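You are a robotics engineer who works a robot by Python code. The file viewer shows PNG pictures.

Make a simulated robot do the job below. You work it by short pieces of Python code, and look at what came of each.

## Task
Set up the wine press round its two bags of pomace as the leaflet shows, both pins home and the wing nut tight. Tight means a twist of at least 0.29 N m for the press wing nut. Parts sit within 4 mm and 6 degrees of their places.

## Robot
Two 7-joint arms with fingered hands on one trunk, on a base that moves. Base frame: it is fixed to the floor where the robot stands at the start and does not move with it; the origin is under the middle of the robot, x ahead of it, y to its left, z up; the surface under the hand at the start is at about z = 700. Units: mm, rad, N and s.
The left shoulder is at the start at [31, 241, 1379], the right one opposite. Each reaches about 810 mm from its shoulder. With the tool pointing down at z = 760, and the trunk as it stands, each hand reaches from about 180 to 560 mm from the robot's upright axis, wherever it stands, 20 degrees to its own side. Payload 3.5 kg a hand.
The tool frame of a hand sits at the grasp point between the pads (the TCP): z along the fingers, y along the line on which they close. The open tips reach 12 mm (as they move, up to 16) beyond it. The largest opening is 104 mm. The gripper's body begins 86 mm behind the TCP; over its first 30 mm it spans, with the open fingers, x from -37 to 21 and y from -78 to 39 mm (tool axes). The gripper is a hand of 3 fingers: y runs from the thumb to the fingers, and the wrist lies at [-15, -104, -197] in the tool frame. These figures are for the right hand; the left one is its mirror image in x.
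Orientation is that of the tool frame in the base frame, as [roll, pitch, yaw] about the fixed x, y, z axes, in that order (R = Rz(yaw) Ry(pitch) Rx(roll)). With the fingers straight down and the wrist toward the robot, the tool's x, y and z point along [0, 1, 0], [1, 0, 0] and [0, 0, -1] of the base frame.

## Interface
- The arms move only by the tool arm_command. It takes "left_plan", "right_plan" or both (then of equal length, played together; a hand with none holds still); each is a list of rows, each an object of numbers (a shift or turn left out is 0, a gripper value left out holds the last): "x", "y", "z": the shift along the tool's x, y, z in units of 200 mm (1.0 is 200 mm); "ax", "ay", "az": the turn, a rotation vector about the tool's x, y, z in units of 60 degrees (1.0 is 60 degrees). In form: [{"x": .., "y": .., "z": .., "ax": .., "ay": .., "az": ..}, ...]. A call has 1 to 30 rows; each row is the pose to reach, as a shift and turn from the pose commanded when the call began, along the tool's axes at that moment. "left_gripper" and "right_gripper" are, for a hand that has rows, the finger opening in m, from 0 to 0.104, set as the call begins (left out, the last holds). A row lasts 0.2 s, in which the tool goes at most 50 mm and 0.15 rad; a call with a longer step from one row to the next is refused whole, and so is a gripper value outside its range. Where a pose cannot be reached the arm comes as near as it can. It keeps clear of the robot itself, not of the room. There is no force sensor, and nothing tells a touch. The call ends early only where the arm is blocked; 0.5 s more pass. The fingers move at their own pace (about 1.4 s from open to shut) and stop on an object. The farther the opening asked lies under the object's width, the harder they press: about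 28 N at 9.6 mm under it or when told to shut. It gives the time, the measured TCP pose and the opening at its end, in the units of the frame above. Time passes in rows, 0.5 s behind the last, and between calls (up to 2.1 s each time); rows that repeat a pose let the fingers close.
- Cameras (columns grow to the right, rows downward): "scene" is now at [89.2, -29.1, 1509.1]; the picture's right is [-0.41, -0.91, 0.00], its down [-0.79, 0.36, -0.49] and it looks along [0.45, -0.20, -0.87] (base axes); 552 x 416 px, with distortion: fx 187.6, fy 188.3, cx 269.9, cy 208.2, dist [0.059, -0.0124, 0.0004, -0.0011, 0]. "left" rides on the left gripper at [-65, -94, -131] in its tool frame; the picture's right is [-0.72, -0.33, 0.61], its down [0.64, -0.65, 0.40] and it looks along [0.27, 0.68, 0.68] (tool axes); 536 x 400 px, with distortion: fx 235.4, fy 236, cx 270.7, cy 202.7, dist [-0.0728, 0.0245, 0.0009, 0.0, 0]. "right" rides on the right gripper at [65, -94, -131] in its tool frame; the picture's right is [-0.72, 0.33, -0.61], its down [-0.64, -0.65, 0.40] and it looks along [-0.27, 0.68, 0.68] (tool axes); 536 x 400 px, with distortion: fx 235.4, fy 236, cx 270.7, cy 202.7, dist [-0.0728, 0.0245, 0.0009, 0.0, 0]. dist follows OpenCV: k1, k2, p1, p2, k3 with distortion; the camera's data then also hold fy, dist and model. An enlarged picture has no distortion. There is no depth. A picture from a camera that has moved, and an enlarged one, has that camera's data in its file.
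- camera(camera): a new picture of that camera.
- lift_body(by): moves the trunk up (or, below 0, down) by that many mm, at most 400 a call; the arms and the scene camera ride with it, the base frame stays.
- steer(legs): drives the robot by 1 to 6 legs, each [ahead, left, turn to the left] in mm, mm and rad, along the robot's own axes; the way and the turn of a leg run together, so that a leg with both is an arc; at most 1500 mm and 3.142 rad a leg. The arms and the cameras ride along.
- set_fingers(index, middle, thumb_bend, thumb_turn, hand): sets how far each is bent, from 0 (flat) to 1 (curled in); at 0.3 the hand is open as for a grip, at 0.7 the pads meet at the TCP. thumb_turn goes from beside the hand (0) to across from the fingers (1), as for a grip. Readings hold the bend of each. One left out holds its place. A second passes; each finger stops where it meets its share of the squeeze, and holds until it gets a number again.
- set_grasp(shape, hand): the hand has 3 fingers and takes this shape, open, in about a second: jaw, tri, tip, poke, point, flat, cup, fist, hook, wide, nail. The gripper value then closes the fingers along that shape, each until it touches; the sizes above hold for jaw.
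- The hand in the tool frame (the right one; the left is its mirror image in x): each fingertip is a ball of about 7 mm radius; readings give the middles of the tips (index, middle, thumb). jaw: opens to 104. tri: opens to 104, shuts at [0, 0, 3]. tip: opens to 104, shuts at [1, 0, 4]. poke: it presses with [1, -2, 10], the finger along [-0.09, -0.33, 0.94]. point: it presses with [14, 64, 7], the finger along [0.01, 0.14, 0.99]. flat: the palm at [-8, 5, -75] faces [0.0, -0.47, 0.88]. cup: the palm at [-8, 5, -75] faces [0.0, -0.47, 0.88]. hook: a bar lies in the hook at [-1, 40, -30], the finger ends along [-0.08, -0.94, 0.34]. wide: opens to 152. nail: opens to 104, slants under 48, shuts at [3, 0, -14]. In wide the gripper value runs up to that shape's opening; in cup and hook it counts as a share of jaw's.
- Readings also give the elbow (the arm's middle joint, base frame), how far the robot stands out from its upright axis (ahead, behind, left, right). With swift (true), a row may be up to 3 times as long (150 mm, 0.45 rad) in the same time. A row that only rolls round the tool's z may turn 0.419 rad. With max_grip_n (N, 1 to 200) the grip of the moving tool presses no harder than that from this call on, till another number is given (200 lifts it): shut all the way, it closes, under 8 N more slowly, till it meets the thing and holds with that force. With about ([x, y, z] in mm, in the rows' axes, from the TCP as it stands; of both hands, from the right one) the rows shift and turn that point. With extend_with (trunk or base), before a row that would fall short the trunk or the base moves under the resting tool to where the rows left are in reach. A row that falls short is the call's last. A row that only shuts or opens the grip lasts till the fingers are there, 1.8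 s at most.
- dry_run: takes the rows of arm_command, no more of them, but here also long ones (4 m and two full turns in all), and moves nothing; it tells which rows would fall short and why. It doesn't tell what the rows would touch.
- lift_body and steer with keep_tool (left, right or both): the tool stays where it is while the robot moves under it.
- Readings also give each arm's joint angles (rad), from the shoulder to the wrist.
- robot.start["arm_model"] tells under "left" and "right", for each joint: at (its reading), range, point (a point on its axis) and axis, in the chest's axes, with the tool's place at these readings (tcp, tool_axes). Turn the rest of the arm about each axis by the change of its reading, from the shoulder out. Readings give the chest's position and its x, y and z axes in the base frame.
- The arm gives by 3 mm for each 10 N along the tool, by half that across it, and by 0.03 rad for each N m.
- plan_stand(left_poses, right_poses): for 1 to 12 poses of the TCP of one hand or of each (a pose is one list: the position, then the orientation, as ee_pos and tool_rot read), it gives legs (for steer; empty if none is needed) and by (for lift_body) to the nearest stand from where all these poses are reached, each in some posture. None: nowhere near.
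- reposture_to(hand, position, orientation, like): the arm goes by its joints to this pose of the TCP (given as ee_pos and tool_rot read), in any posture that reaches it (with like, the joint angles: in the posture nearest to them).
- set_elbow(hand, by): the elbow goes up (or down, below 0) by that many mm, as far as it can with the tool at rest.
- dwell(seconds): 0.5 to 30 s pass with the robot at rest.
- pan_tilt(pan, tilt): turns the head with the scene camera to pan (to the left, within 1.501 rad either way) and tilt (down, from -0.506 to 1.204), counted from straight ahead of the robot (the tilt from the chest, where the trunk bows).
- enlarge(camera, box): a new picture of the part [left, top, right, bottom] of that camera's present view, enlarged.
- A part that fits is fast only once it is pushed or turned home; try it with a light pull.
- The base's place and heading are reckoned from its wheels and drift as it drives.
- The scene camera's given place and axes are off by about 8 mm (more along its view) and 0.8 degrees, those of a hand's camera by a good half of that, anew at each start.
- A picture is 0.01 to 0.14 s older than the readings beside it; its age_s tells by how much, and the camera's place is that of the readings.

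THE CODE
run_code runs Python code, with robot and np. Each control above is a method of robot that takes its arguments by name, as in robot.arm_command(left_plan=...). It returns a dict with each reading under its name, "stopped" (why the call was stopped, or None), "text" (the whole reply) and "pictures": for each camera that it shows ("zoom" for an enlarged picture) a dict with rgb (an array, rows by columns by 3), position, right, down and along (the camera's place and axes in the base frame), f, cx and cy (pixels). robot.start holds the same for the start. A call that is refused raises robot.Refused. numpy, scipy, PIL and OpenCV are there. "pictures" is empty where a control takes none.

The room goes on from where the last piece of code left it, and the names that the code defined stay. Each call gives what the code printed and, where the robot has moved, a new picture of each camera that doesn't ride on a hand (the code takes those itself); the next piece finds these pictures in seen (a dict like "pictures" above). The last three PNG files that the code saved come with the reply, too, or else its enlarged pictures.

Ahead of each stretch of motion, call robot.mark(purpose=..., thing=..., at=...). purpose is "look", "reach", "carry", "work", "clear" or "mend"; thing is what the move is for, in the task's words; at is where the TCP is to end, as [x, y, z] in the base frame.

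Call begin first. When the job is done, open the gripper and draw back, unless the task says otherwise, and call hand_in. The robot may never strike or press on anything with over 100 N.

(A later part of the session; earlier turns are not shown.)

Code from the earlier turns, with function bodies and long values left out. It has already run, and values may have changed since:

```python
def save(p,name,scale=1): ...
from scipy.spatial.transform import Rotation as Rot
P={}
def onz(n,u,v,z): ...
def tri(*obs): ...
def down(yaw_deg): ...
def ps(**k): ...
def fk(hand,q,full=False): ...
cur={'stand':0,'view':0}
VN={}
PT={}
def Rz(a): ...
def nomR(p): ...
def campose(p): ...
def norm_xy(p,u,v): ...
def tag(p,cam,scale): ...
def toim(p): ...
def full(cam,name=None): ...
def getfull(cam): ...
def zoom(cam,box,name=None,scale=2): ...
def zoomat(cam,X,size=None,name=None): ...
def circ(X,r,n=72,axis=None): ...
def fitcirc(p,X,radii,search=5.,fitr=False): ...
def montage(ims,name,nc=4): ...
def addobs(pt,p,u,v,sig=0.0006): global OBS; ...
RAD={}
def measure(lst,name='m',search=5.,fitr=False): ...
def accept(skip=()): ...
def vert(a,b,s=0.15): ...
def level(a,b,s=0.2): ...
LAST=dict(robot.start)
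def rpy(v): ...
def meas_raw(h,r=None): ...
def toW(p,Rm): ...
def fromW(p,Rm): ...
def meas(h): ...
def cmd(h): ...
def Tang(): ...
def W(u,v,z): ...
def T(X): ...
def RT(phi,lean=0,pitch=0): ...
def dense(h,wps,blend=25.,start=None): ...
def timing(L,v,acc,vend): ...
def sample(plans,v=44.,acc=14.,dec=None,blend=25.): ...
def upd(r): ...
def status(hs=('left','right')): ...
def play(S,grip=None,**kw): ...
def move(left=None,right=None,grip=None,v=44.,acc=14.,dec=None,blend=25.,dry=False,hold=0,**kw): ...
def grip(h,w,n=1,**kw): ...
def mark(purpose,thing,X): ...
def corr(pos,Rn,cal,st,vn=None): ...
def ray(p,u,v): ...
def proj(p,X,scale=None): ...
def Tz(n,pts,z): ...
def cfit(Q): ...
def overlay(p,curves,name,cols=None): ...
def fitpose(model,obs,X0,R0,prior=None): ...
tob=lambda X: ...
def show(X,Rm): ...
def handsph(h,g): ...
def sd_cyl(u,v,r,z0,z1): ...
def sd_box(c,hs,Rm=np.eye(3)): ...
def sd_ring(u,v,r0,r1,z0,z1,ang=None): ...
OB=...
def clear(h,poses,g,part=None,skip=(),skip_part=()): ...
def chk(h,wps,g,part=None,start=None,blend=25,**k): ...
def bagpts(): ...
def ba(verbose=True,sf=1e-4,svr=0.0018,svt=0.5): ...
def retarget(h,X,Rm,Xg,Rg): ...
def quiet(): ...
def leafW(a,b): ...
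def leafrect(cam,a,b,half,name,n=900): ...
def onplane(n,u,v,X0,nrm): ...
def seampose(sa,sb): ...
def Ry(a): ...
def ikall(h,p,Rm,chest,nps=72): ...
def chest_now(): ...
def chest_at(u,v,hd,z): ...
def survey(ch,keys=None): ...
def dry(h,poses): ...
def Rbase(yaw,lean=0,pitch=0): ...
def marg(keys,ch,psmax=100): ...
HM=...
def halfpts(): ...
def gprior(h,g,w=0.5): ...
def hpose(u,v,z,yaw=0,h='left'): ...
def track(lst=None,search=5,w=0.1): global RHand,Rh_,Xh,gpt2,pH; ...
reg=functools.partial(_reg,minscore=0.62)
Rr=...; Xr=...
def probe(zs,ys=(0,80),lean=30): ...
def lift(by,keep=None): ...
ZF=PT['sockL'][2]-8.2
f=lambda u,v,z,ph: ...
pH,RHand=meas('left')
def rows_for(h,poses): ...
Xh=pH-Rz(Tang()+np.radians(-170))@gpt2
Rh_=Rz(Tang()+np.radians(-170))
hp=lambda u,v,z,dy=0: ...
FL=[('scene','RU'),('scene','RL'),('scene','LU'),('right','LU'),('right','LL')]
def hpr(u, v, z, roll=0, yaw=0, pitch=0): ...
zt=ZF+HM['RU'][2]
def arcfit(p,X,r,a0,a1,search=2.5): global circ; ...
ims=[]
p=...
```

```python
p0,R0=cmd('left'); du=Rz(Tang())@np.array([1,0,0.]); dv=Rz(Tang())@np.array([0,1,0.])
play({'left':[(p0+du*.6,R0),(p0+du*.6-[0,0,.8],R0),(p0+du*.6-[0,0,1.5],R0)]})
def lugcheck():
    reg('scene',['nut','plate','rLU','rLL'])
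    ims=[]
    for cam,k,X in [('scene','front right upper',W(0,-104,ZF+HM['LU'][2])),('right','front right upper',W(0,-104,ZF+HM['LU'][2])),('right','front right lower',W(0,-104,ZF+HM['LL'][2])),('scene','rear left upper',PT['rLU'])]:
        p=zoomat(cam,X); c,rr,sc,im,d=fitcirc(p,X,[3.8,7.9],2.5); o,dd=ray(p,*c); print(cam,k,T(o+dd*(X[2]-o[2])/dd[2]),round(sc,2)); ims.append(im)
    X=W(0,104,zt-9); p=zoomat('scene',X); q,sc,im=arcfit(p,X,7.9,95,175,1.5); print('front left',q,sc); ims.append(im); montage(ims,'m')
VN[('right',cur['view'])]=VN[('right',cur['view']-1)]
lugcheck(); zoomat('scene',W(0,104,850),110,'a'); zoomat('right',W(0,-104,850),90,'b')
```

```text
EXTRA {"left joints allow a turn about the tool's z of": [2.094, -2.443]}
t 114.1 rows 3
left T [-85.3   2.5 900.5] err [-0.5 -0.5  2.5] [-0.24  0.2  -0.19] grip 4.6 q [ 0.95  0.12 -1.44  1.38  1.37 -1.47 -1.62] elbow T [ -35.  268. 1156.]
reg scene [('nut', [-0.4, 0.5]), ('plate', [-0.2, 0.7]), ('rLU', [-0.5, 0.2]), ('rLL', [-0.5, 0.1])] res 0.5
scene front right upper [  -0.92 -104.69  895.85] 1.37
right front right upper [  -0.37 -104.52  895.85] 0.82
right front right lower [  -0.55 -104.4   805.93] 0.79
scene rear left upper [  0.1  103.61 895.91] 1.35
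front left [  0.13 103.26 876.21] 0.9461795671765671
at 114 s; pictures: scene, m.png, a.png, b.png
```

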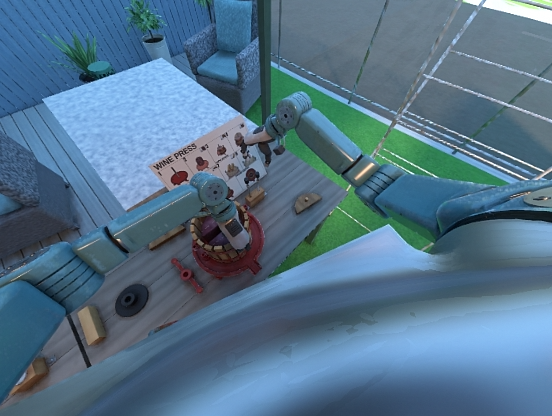

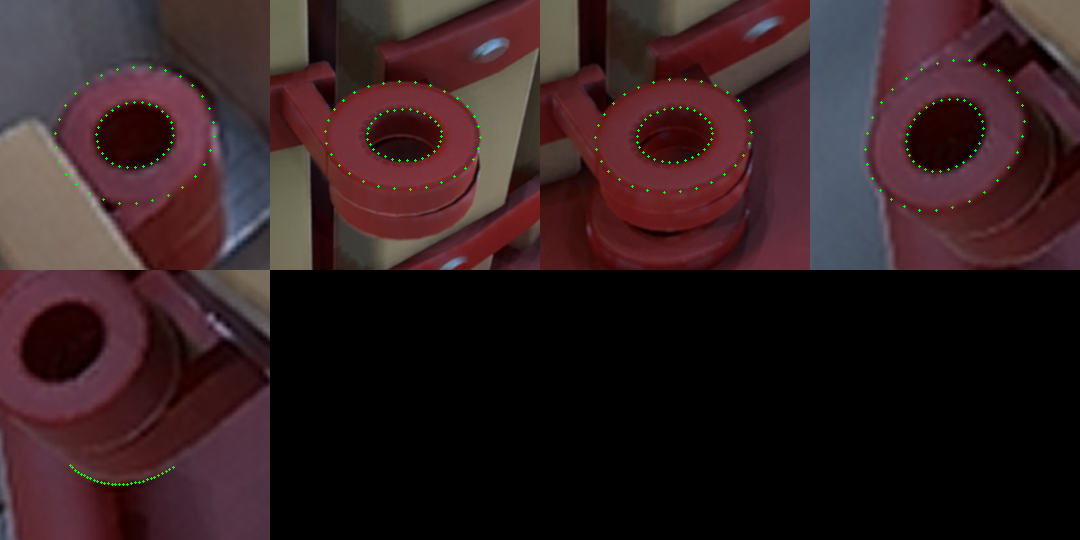

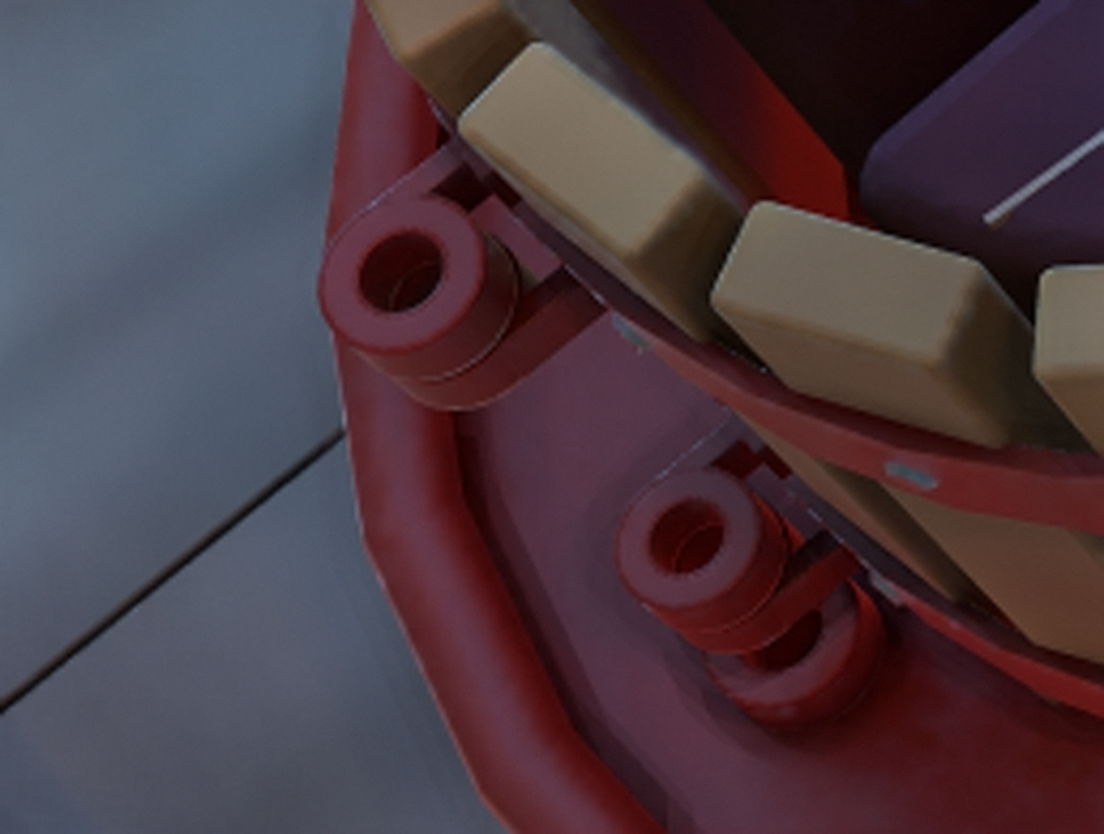

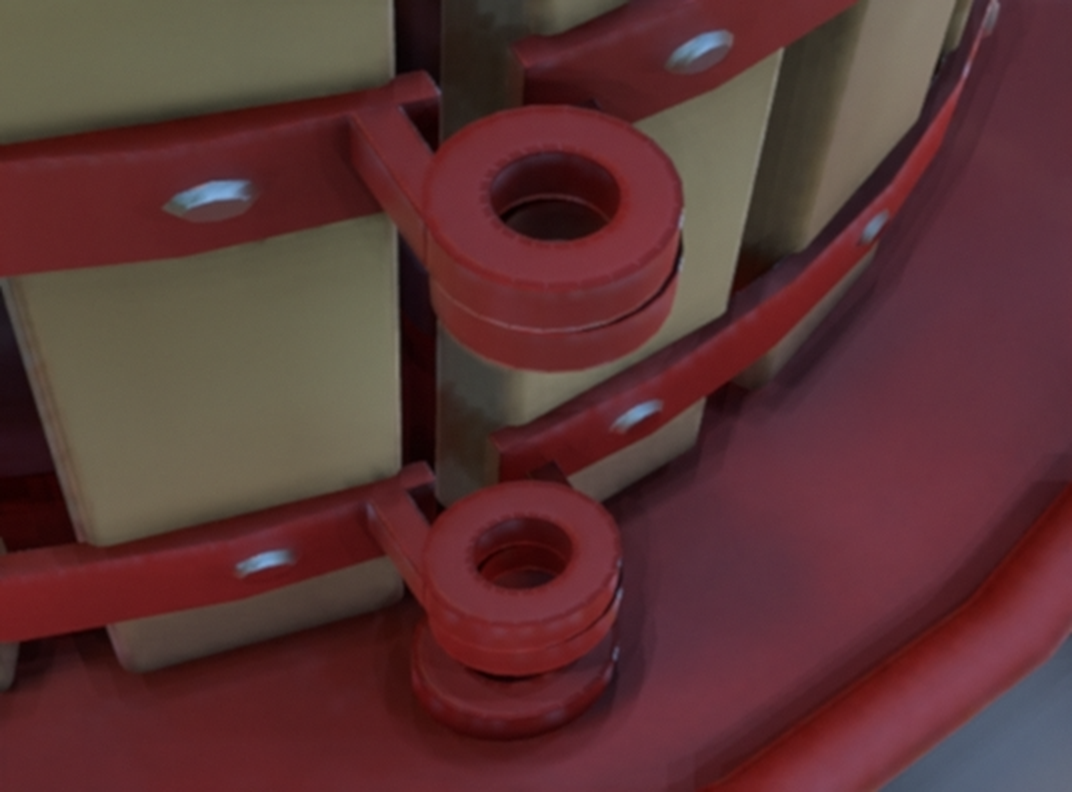

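```python
OB['front']=sd_ring(0,0,80.5,92,762,922,180)
def camview(h,pose,pts):
    sg=1 if h=='right' else -1
    Rc=np.array([[-0.72,0.33*sg,-0.61*sg],[-0.64*sg,-0.65,0.40],[-0.27*sg,0.68,0.68]]).T
    Y=(np.array(pts)-(pose[0]+pose[1]@np.array([65*sg,-94,-131.])))@(pose[1]@Rc); return (Y[:,:2]/Y[:,2:]*235.4+[270.7,202.7]).round()
parkL=(W(150,265,965),RT(-75))
print(camview('left',parkL,[W(0,104,896),W(0,104,1050),W(0,104,800),W(0,-104,940),W(0,0,993),PT['nut'],PT['knob1']]))
p0,R0=cmd('left'); wps=[(p0+[0,0,45],R0),(W(-75,130,985),RT(-165,0,-8)),(W(40,250,985),RT(-115,0,-3)),parkL]
chk('left',wps,34); r=move(left=wps,dry=True)
if 'every row is in reach' in r['text']:
    mark('clear','second basket half',parkL[0]); grip('left',34); move(left=wps,acc=8)
    VN[('right',cur['view'])]=VN[('right',cur['view']-2)]
    lugcheck(); full('left','l'); zoomat('right',W(85,-215,850),150,'r'); zoomat('scene',W(85,-215,830),190,'b')
```

```text
[[ 404.   74.]
 [ 347. -123.]
 [ 421.  130.]
 [ 330.  -18.]
 [ 336.  -47.]
 [ 450.  210.]
 [ 308.  249.]]
clear (mm, step of 178, sphere): {('hand', 'spindle'): (28.7, 3, 4), ('hand', 'bagF'): (4.5, 0, 0), ('hand', 'front'): (8.1, 0, 6)}
19 rows: every row is in reach
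left fingertips at the last pose, as now bent (base frame): [[636.0, -71.0, 962.0], [653.0, -73.0, 962.0], [644.0, -52.0, 963.0]]
EXTRA {"left joints allow a turn about the tool's z of": [2.094, -2.443]}
t 115.7 rows 1
left T [-85.4   3.1 899.5] err [-0.5  0.2  1.5] [ 0.05  0.37 -0.25] grip 31.3 q [ 0.94  0.12 -1.44  1.37  1.38 -1.48 -1.62] elbow T [ -38.  265. 1155.]
EXTRA {"left joints allow a turn about the tool's z of": [2.443, -3.142]}
t 120.2 rows 21
left T [149.5 263.5 964.8] err [-0.5 -1.5 -0.2] [-0.11  0.27 -0.21] grip 31.3 q [ 0.74  1.12 -1.    1.64  1.61 -0.82 -0.69] elbow T [ -65.  547. 1232.]
reg scene [('nut', [-0.3, 0.4]), ('plate', [-0.1, 0.6]), ('rLU', [-0.5, 0.3]), ('rLL', [-0.4, 0.0])] res 0.6
scene front right upper [  -0.92 -104.67  895.85] 1.39
right front right upper [  -0.35 -104.62  895.85] 0.8
right front right lower [  -0.49 -104.46  805.93] 0.76
scene rear left upper [  0.13 103.53 895.91] 1.35
front left [ -0.07 102.97 876.21] 0.8624339160078567
at 120 s; pictures: scene, l.png, r.png, b.png
```

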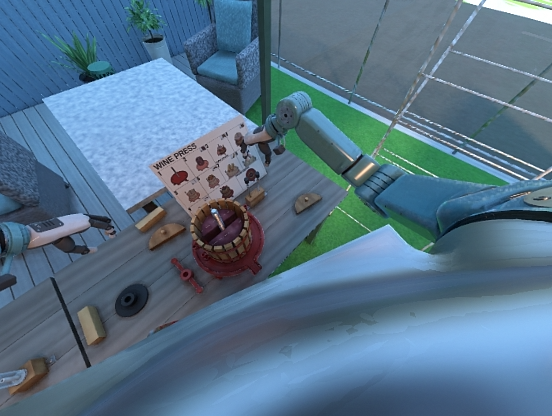

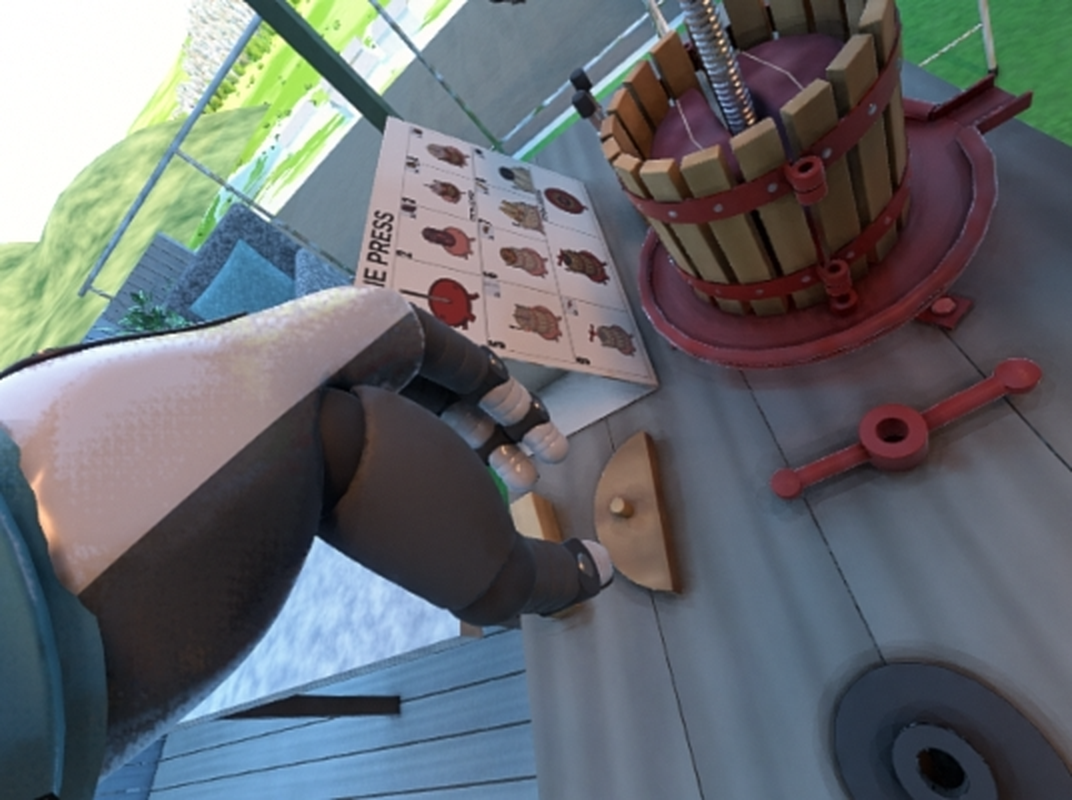

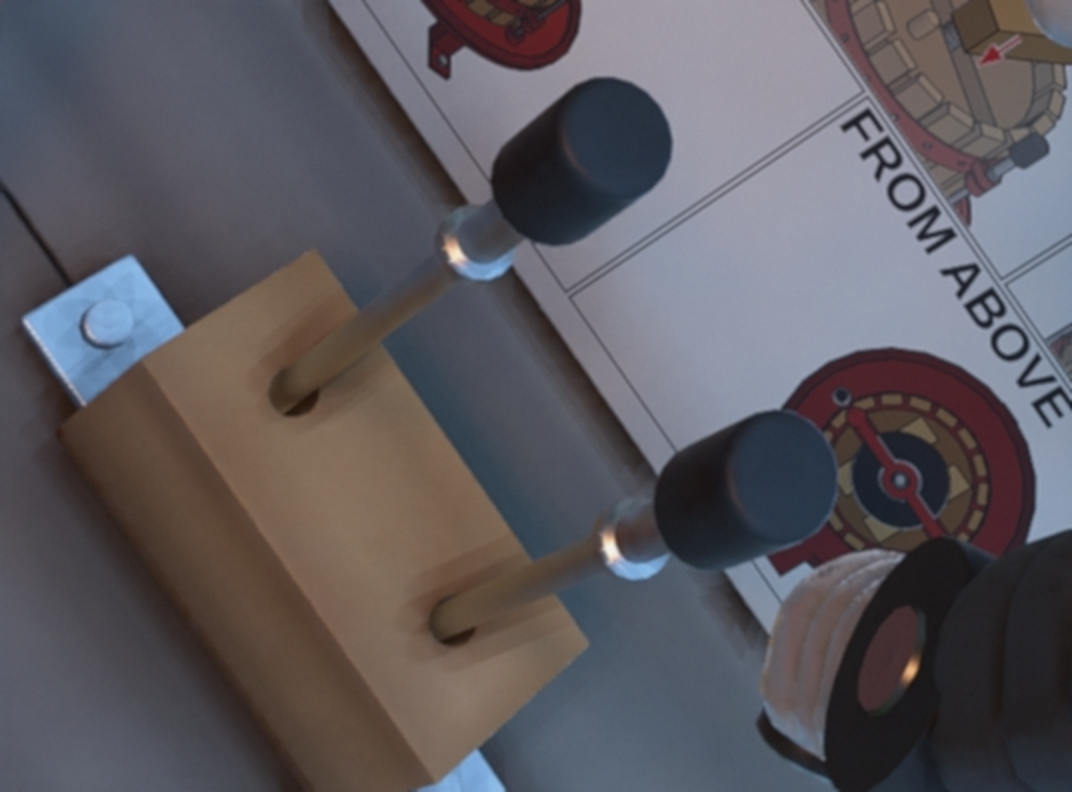

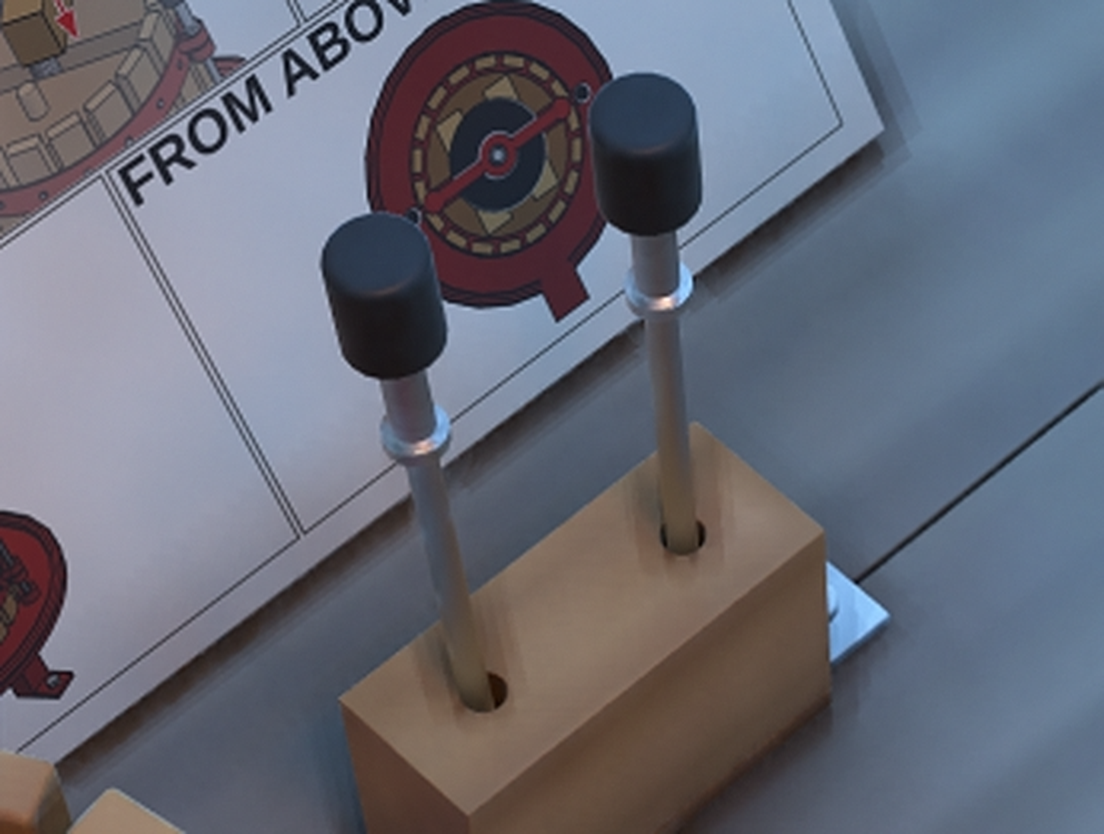

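```python
PIN={}
for k,(a,b) in {'h1':((617,137),(376,253)),'c1':((477,243),(416,432)),'o1':((294,391),(482,691)),'h2':((783,475),(643,113)),'c2':((634,539),(659,286)),'o2':((454,622),(682,537))}.items():
    Y,e=tri(('r',*a),('b',*b)); PIN[k]=Y; print(k,T(Y),e)
def pincurves(top,ax):
    A=Rot.align_vectors([ax],[[0,0,1.]])[0].as_matrix()
    return [np.vstack([circ(top-ax*1,10,30,A),circ(top-ax*25,10,30,A)]),circ(top-ax*48,7,30,A),np.vstack([circ(top-ax*z,3,12,A) for z in (70,100,130)])]
ax=[(PIN['h'+i]-PIN['c'+i])/np.linalg.norm(PIN['h'+i]-PIN['c'+i]) for i in '12']; print([a@Rz(Tang()) for a in ax])
overlay('r',pincurves(PIN['h1'],ax[0])+pincurves(PIN['h2'],ax[1]),'a',cols=[(0,255,0)])
reg('left',['rLU','rLL','nut','knob1','plate']); zoomat('left',W(0,104,850),130,'c')
```

```text
h1 [  93.77 -190.88  888.36] [0.4, 0.4]
c1 [  92.82 -191.8   840.75] [0.5, 0.5]
o1 [  89.72 -194.62  761.14] [0.2, 0.2]
h2 [  85.23 -240.69  888.3 ] [0.6, 0.6]
c2 [  86.74 -241.95  840.62] [0.5, 0.5]
o2 [  90.81 -245.43  758.12] [0.3, 0.3]
[array([0.02, 0.02, 1.  ]), array([-0.03,  0.03,  1.  ])]
reg left [('rLU', [-1.7, 1.2]), ('rLL', [-2.1, 1.0]), ('nut', [-2.2, 0.1]), ('knob1', [-1.6, -0.2]), ('plate', [-2.9, -0.8])] res 2.1
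at 120 s; pictures: a.png, c.png
```

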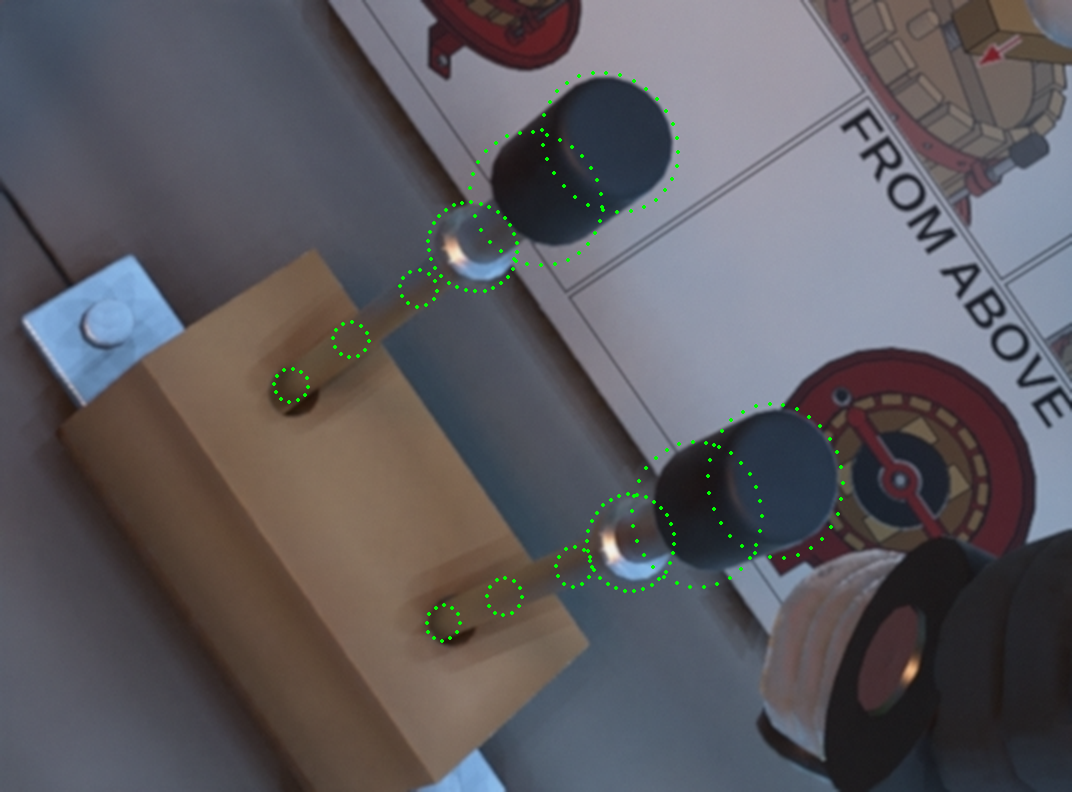

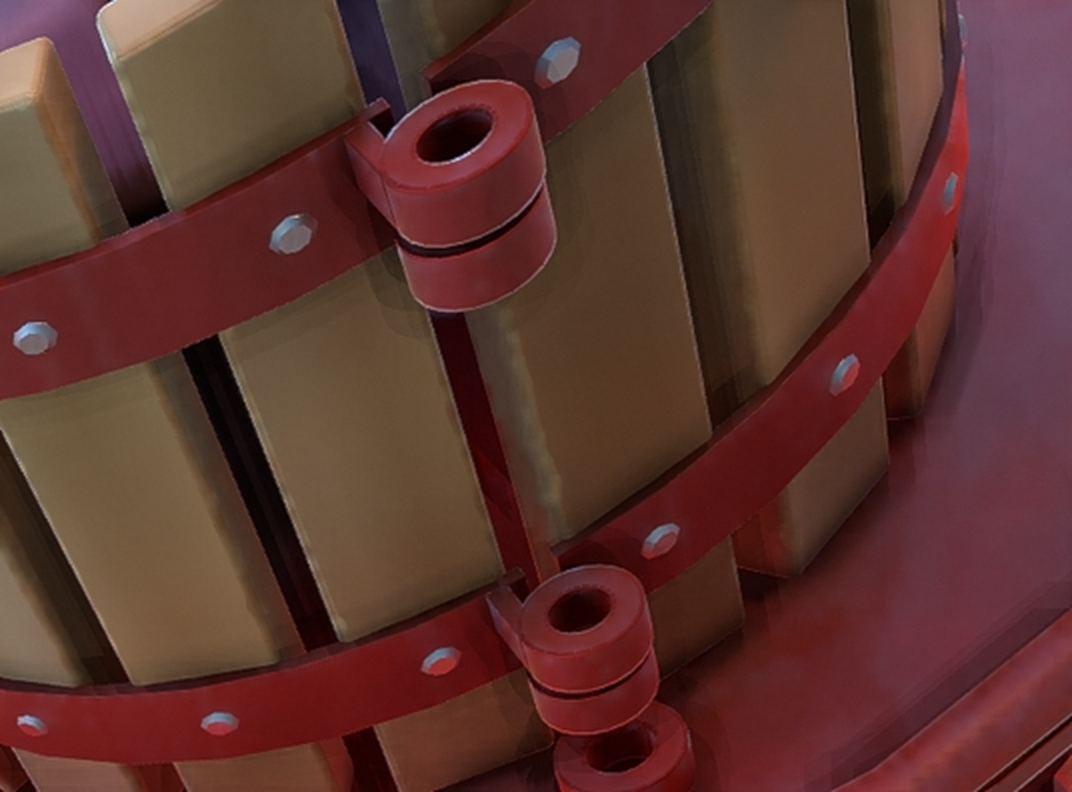

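```python
RP=RT(15)
def pingrip(head,Rm): return head+[0,0,-6.0]+Rm[:,0]*1.5-Rm[:,1]*0.5
g=pingrip(PIN['h1'],RP)
OB['pin1']=sd_cyl(93.5,-191,9,700,889);OB['pin2']=sd_cyl(85.3,-241,9,700,889)
wps=[(g+[0,0,45],RP),(g,RP)]; chk('right',wps,40,blend=15)
carryL=[(g+[0,0,90],RP),(W(80,-150,1120),RP),(W(45,20,1130),RP),(W(0,104,1115),RP),(W(0,104,1085),RP)]
r=move(right=wps+carryL+[(W(0,104,938),RP)],dry=True)
if 'every row is in reach' in r['text']:
    mark('reach','pin',g); move(right=wps,grip={'right':40},v=34,acc=10,dec=4,blend=15)
    zoom('right',[180,150,330,310],'a')
```

```text
clear (mm, step of 32, sphere): {('hand', 'pin1'): (9.2, 29, 0), ('hand', 'pin2'): (30.0, 31, 1)}
21 rows: every row is in reach
right fingertips at the last pose, as now bent (base frame): [[480.0, -158.0, 935.0], [479.0, -176.0, 935.0], [412.0, -159.0, 936.0]]
EXTRA {"right joints allow a turn about the tool's z of": [1.92, -0.698]}
t 122.5 rows 9
right T [  91.7 -190.3  882.5] err [-1.2 -0.7  0.1] [-0.12  0.   -0.08] grip 37.9 q [ 0.61  0.25 -0.56  1.18  0.65 -0.95 -0.28] elbow T [-284. -227. 1104.]
at 122 s; pictures: scene, a.png
```

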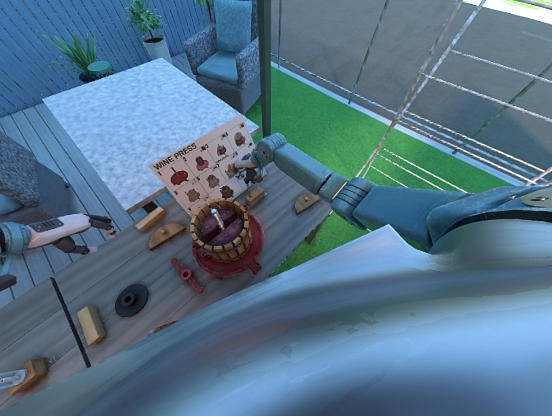

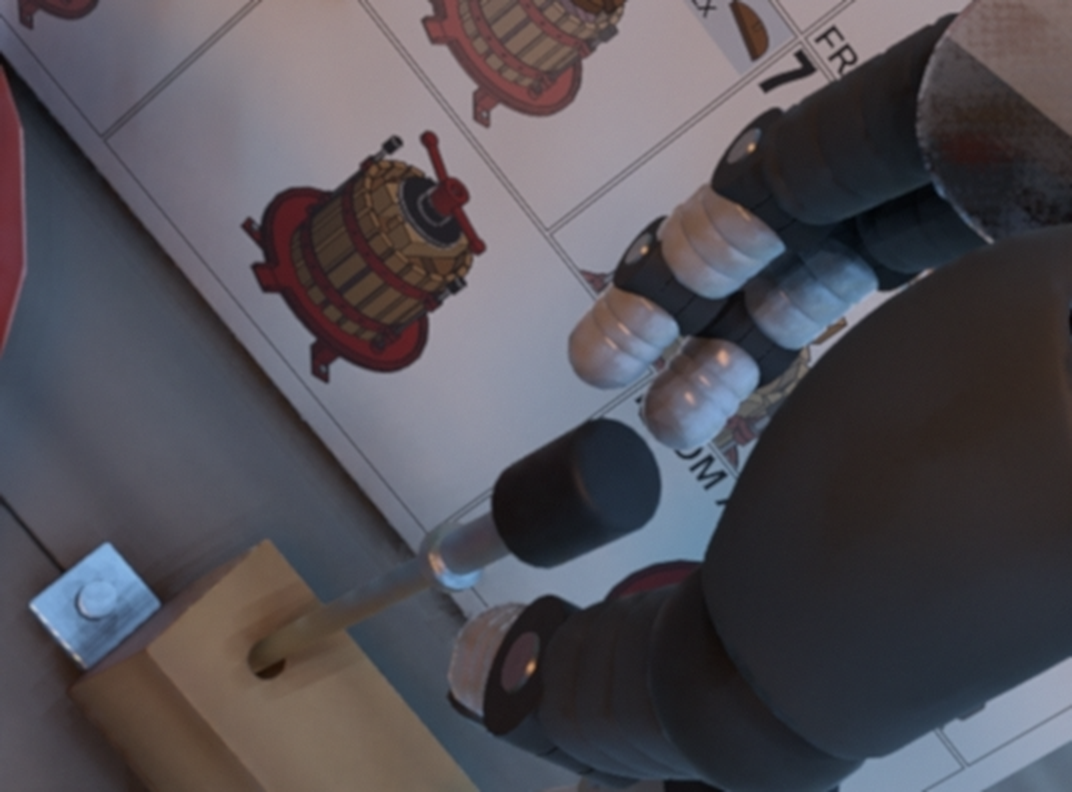

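```python
p,Rt=meas('right'); print('head in tool',(onz('a',616,473,888.5)-p)@Rt)
grip('right',0); print(LAST['right_fingertips'])
zoom('right',[180,150,330,310],'a')
mark('carry','pin',W(0,104,938))
move(right=[(g+ax[0]*85,RP)],v=25,acc=5,dec=8); print(LAST['right_fingertips'])
zoom('right',[150,180,330,330],'r'); zoomat('scene',meas('right')[0]-[0,0,90],260,'b')
```

```text
head in tool [-0.3   1.66 -6.  ]
EXTRA {"right joints allow a turn about the tool's z of": [1.92, -0.698]}
t 124.4 rows 1
right T [  91.9 -190.3  882.4] err [-1.  -0.7  0. ] [-0.1  -0.06 -0.08] grip 10.8 q [ 0.61  0.25 -0.56  1.18  0.65 -0.95 -0.28] elbow T [-284. -227. 1104.]
[[6.6, 13.0, 3.8], [-9.9, 10.2, 2.9], [-0.2, -11.3, 1.8]]
EXTRA {"right joints allow a turn about the tool's z of": [2.269, -1.047]}
t 126.2 rows 7
right T [  94.3 -188.1  968.8] err [-0.3 -0.2  1.5] [-0.1  -0.06 -0.08] grip 7.7 q [ 0.67  0.3  -0.54  1.42  0.65 -1.2  -0.16] elbow T [-279. -243. 1116.]
[[10.8, 15.8, 3.5], [-11.9, 6.2, 1.3], [0.3, -7.6, 1.1]]
at 126 s; pictures: scene, a.png, r.png, b.png
```

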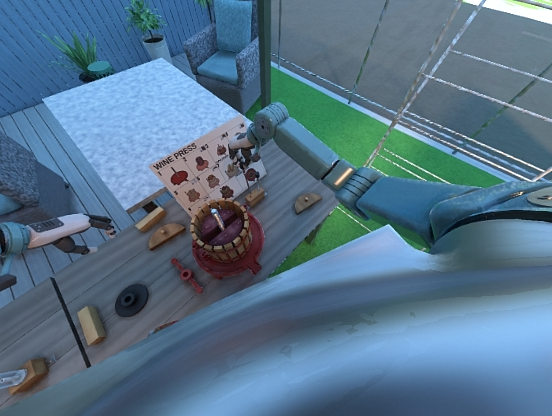

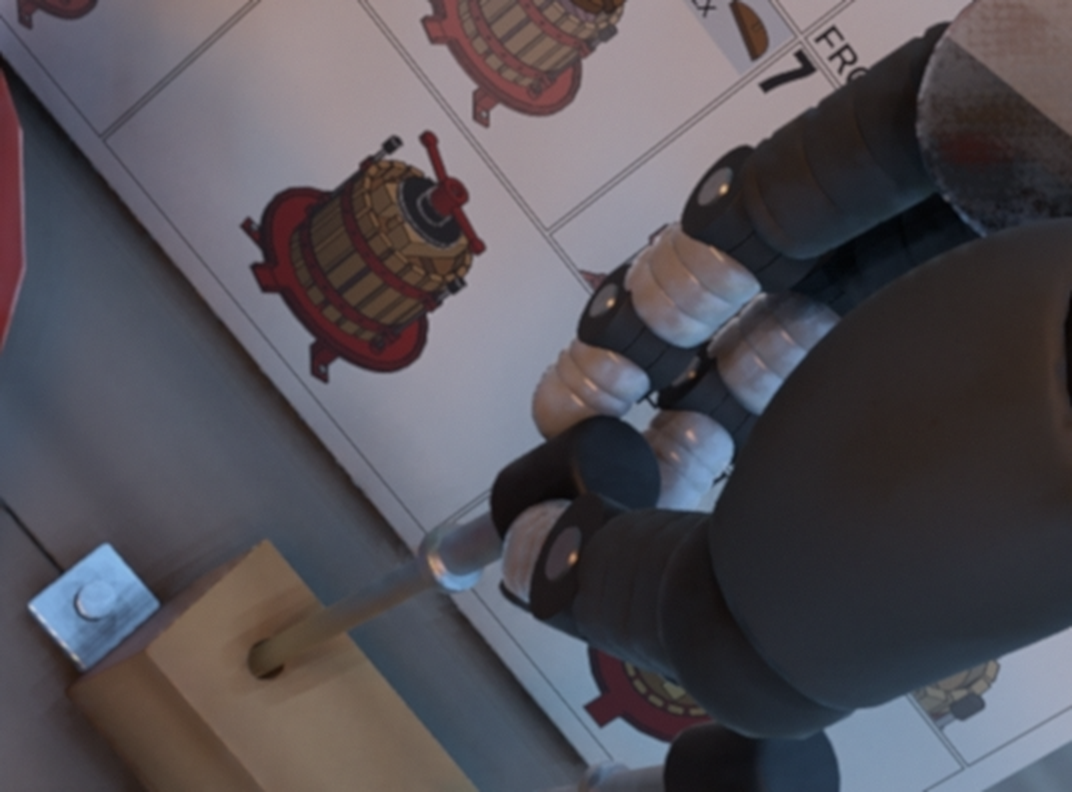

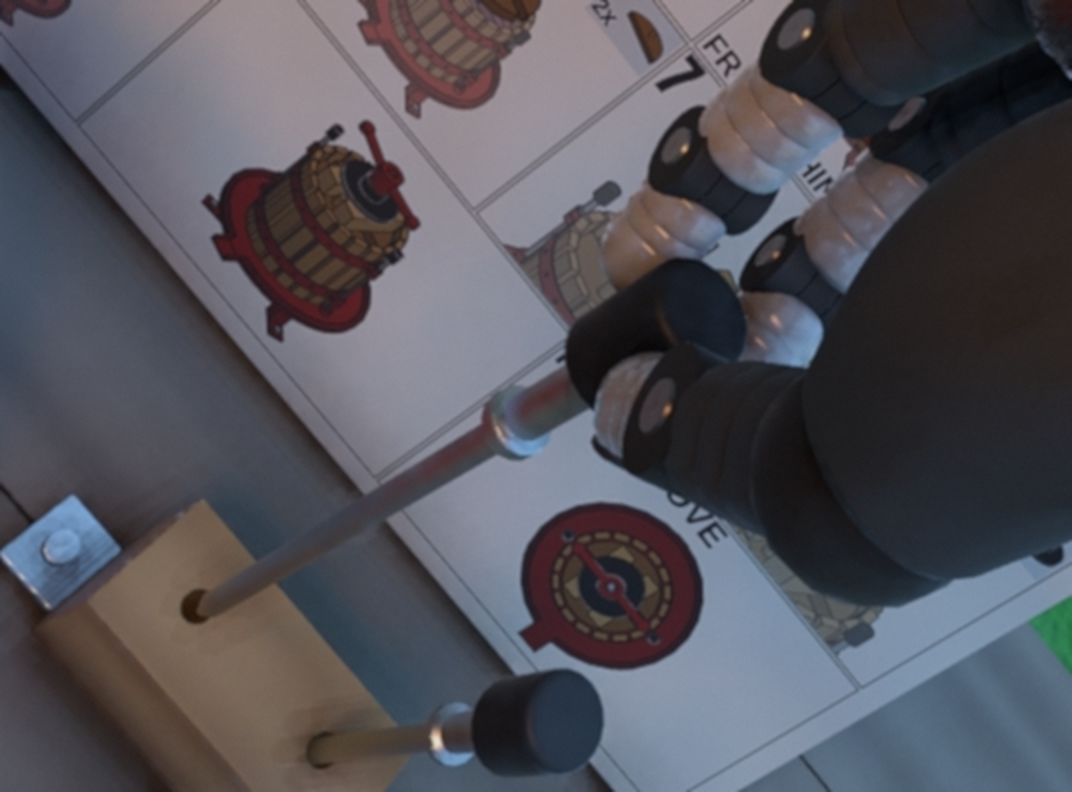

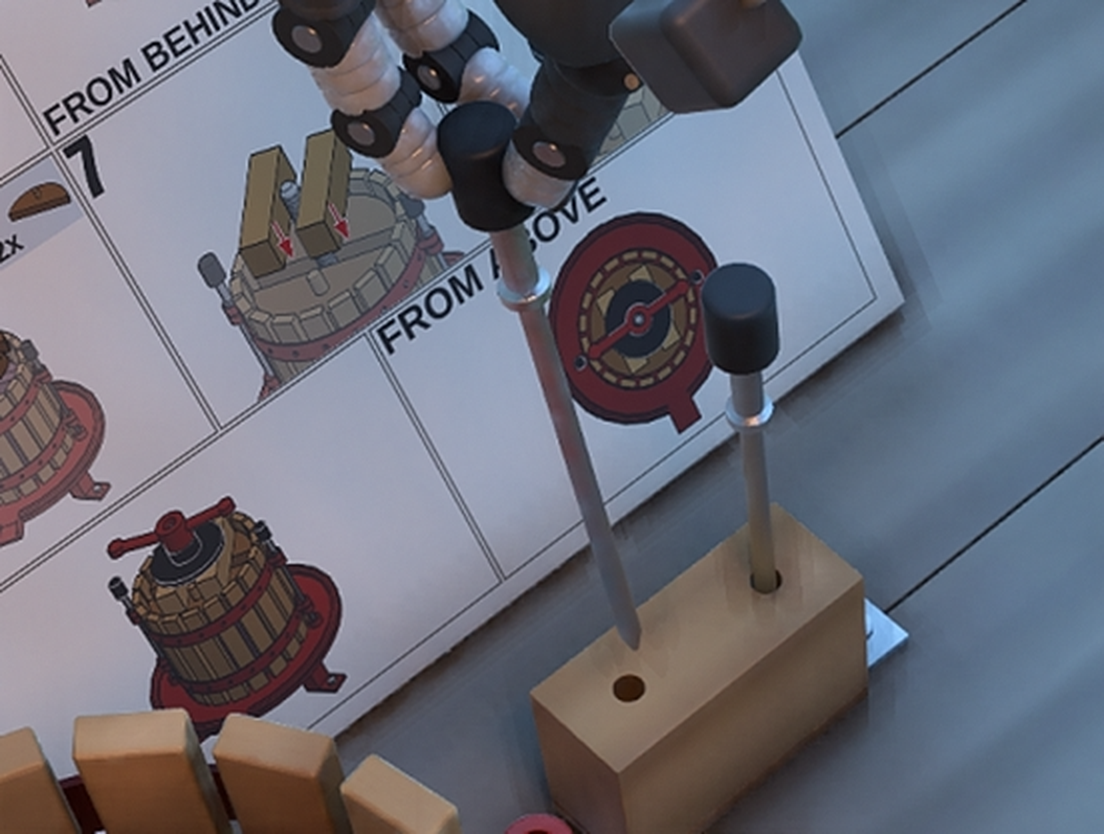

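```python
p,Rt=meas('right')
Hd,e1=tri(('r',700,311),('b',476,128)); Cl,e2=tri(('r',516,423),('b',524,287)); Tp,e3=tri(('r',199,609),('b',635,649))
print(T(Hd),e1,T(Cl),e2,T(Tp),e3,'len',np.linalg.norm(Hd-Tp),np.linalg.norm(Cl-Tp)); a=(Hd-Tp)/np.linalg.norm(Hd-Tp); print('axis',a@Rz(Tang()), 'tip in tool',(Tp-p)@Rt)
def pinpose(Tp,a,target,h='right'):
    D=Rot.align_vectors([[0,0,1.]],[a])[0].as_matrix(); pc,Rc=cmd(h); return target+D@(pc-Tp),D@Rc
LUG={'L':W(0.1,103.5,895.9),'R':W(-0.4,-104.5,895.9)}
hovL=pinpose(Tp,a,LUG['L']+[0,0,10]); Rv=hovL[1]; zt_=hovL[0][2]-905.9
wps=[(W(90,-175,940+zt_),Rv),(W(55,-20,945+zt_),Rv),(W(20,85,945+zt_),Rv),(hovL[0]+[0,0,28],Rv),hovL]
pinpts=(np.linspace(Hd,Tp,20)-p)@Rt
del OB['pin1']
chk('right',wps,12,pinpts,blend=15); r=move(right=wps,dry=True)
if 'every row is in reach' in r['text']:
    move(right=wps,v=38,acc=7,dec=3,blend=15); print(LAST['right_fingertips'])
    reg('left',['rLU','rLL','nut','knob1']); reg('scene',['nut','plate','rLU','rLL'])
    zoomat('left',W(0,104,930),130,'a'); zoomat('scene',W(0,104,980),220,'b'); zoom('right',[150,180,330,330],'r')
```

```text
[  96.57 -184.02  976.57] [0.0, 0.0] [  93.54 -186.63  927.06] [0.2, 0.2] [  79.94 -191.06  794.  ] [0.6, 0.6] len 183.46140040354953 133.83033180816136
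axis [0.09 0.04 1.  ] tip in tool [  1.22 -14.73 174.79]
clear (mm, step of 120, sphere): {('part', 'holder'): (28.5, 0, 19), ('part', 'rear'): (11.9, 113, 19), ('part', 'front'): (12.0, 114, 19)}
14 rows: every row is in reach
right fingertips at the last pose, as now bent (base frame): [[460.0, -157.0, 1078.0], [449.0, -177.0, 1079.0], [436.0, -164.0, 1079.0]]
EXTRA {"right joints allow a turn about the tool's z of": [0.698, -2.967]}
t 130.6 rows 21
right T [  -1.6   99.4 1080.7] err [-0.6 -0.5  0.9] [ 0.05 -0.1  -0.29] grip 6.6 q [ 0.86  0.06 -1.19  2.01  0.33 -1.62  0.83] elbow T [-216. -179. 1144.]
[[7.9, 16.1, 4.6], [-10.9, 4.3, 2.1], [2.5, -7.0, 1.2]]
reg left [('rLU', [-1.5, 1.2]), ('rLL', [-1.9, 1.1]), ('nut', [-1.9, 0.3]), ('knob1', [-1.4, -0.2])] res 1.8
reg scene [('nut', [-0.3, 0.4]), ('plate', [-0.1, 0.6]), ('rLU', [-0.4, 0.2]), ('rLL', [-0.3, 0.0])] res 0.6
at 131 s; pictures: scene, a.png, b.png, r.png
```

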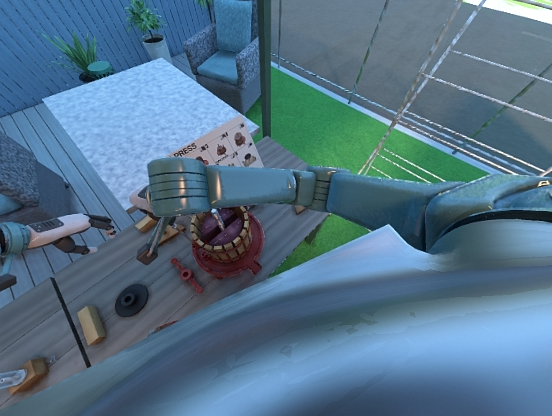

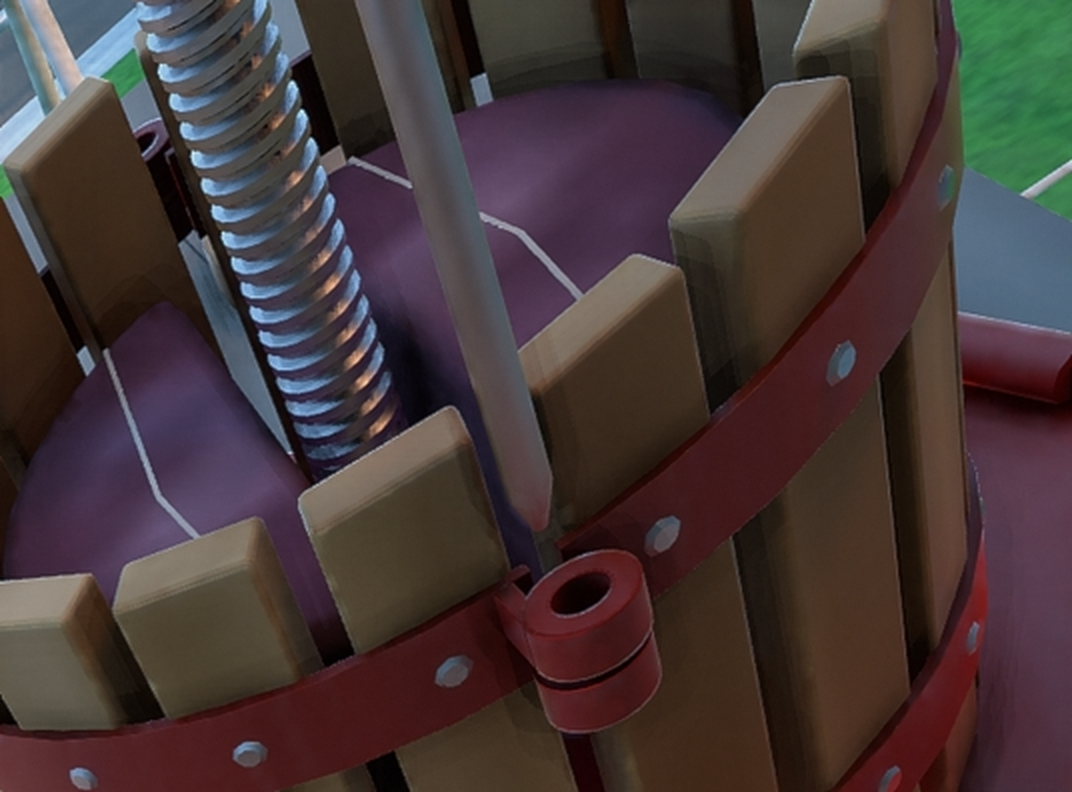

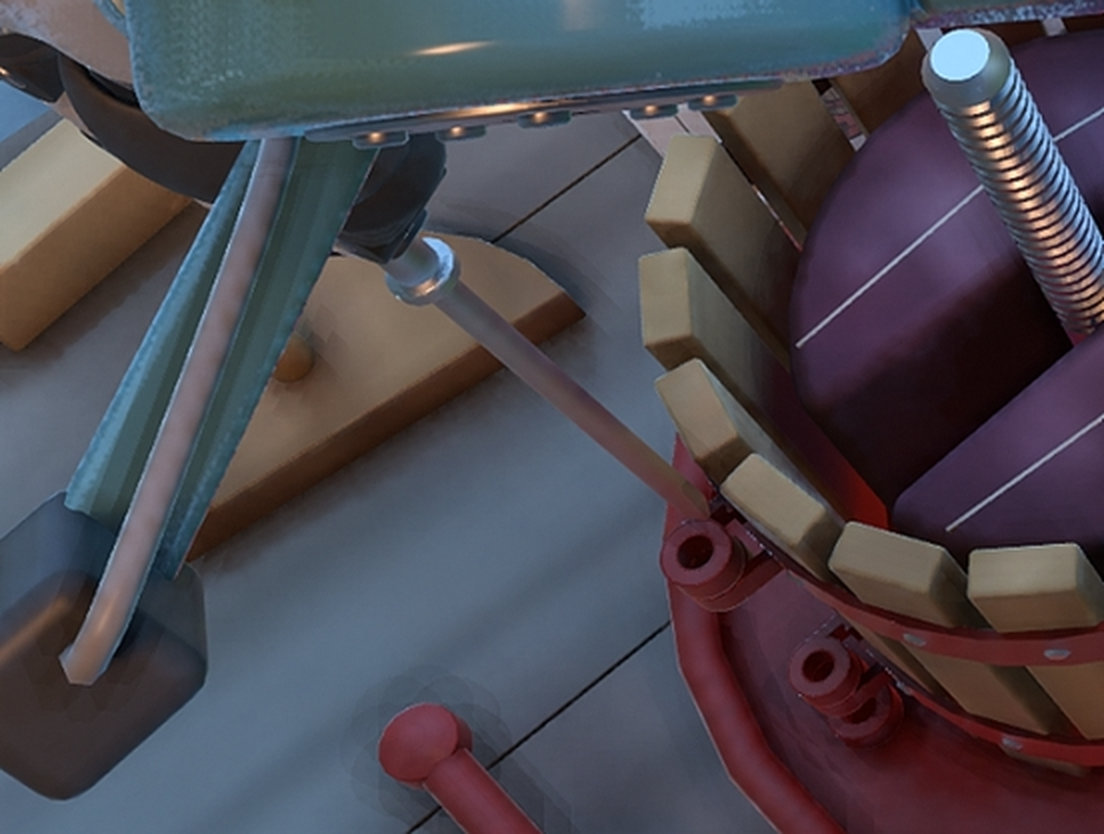

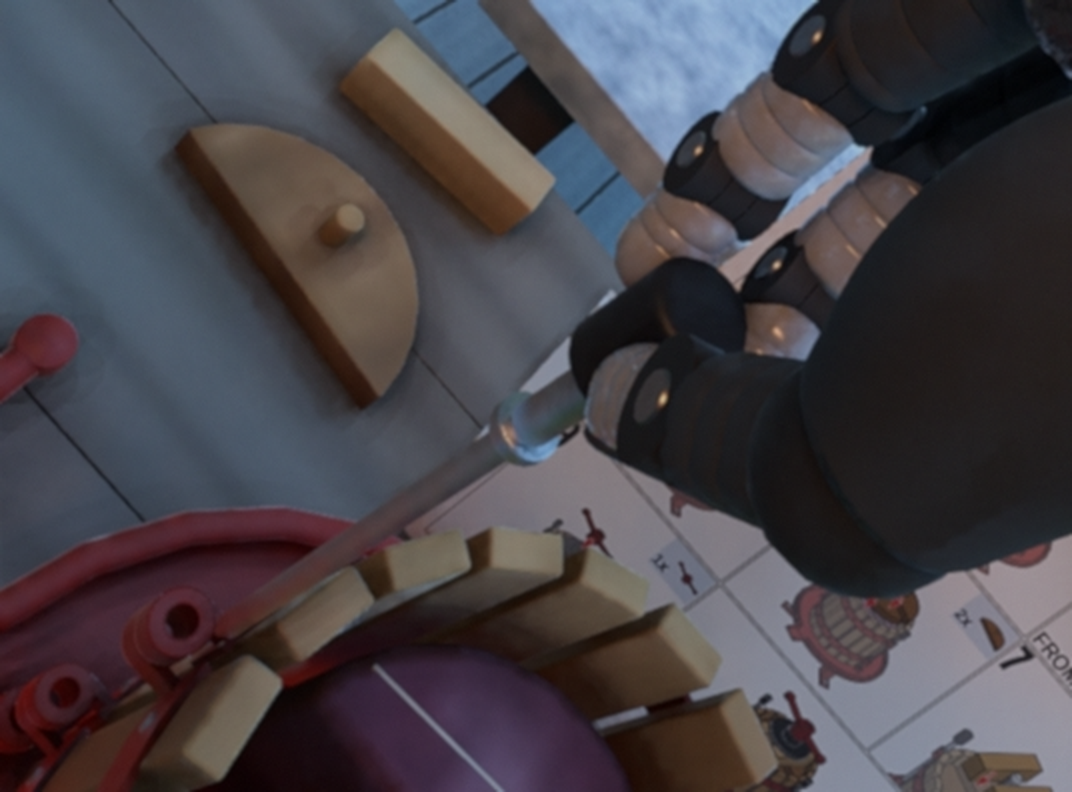

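```python
reg('right',['rLU','rLL','knob1'])
def linefit(n,pts_):
    o,d1=ray(n,*pts_[0]); _,d2=ray(n,*pts_[1]); nn=np.cross(d1,d2); return o,nn/np.linalg.norm(nn)
Tp,e=tri(('a',541,529),('b',706,515),('r',217,634)); Cl,e2=tri(('b',424,269),('r',526,428)); a=(Cl-Tp)/np.linalg.norm(Cl-Tp)
print('tip',T(Tp),e,'collar',T(Cl),e2,np.linalg.norm(Cl-Tp),'axis',(a@Rz(Tang())).round(3).tolist())
overlay('a',[np.linspace(Tp,Cl,30)],'a2')
```

```text
reg right [('rLU', [0.9, -1.2]), ('rLL', [1.2, -1.4]), ('knob1', [0.7, -0.7])] res 0.9
tip [  0.64  96.56 904.37] [0.1, 0.3, 0.4] collar [   3.76  100.2  1037.55] [0.0, 0.0] 133.26537773997555 axis [0.023, 0.027, 0.999]
at 131 s; pictures: a2.png
```

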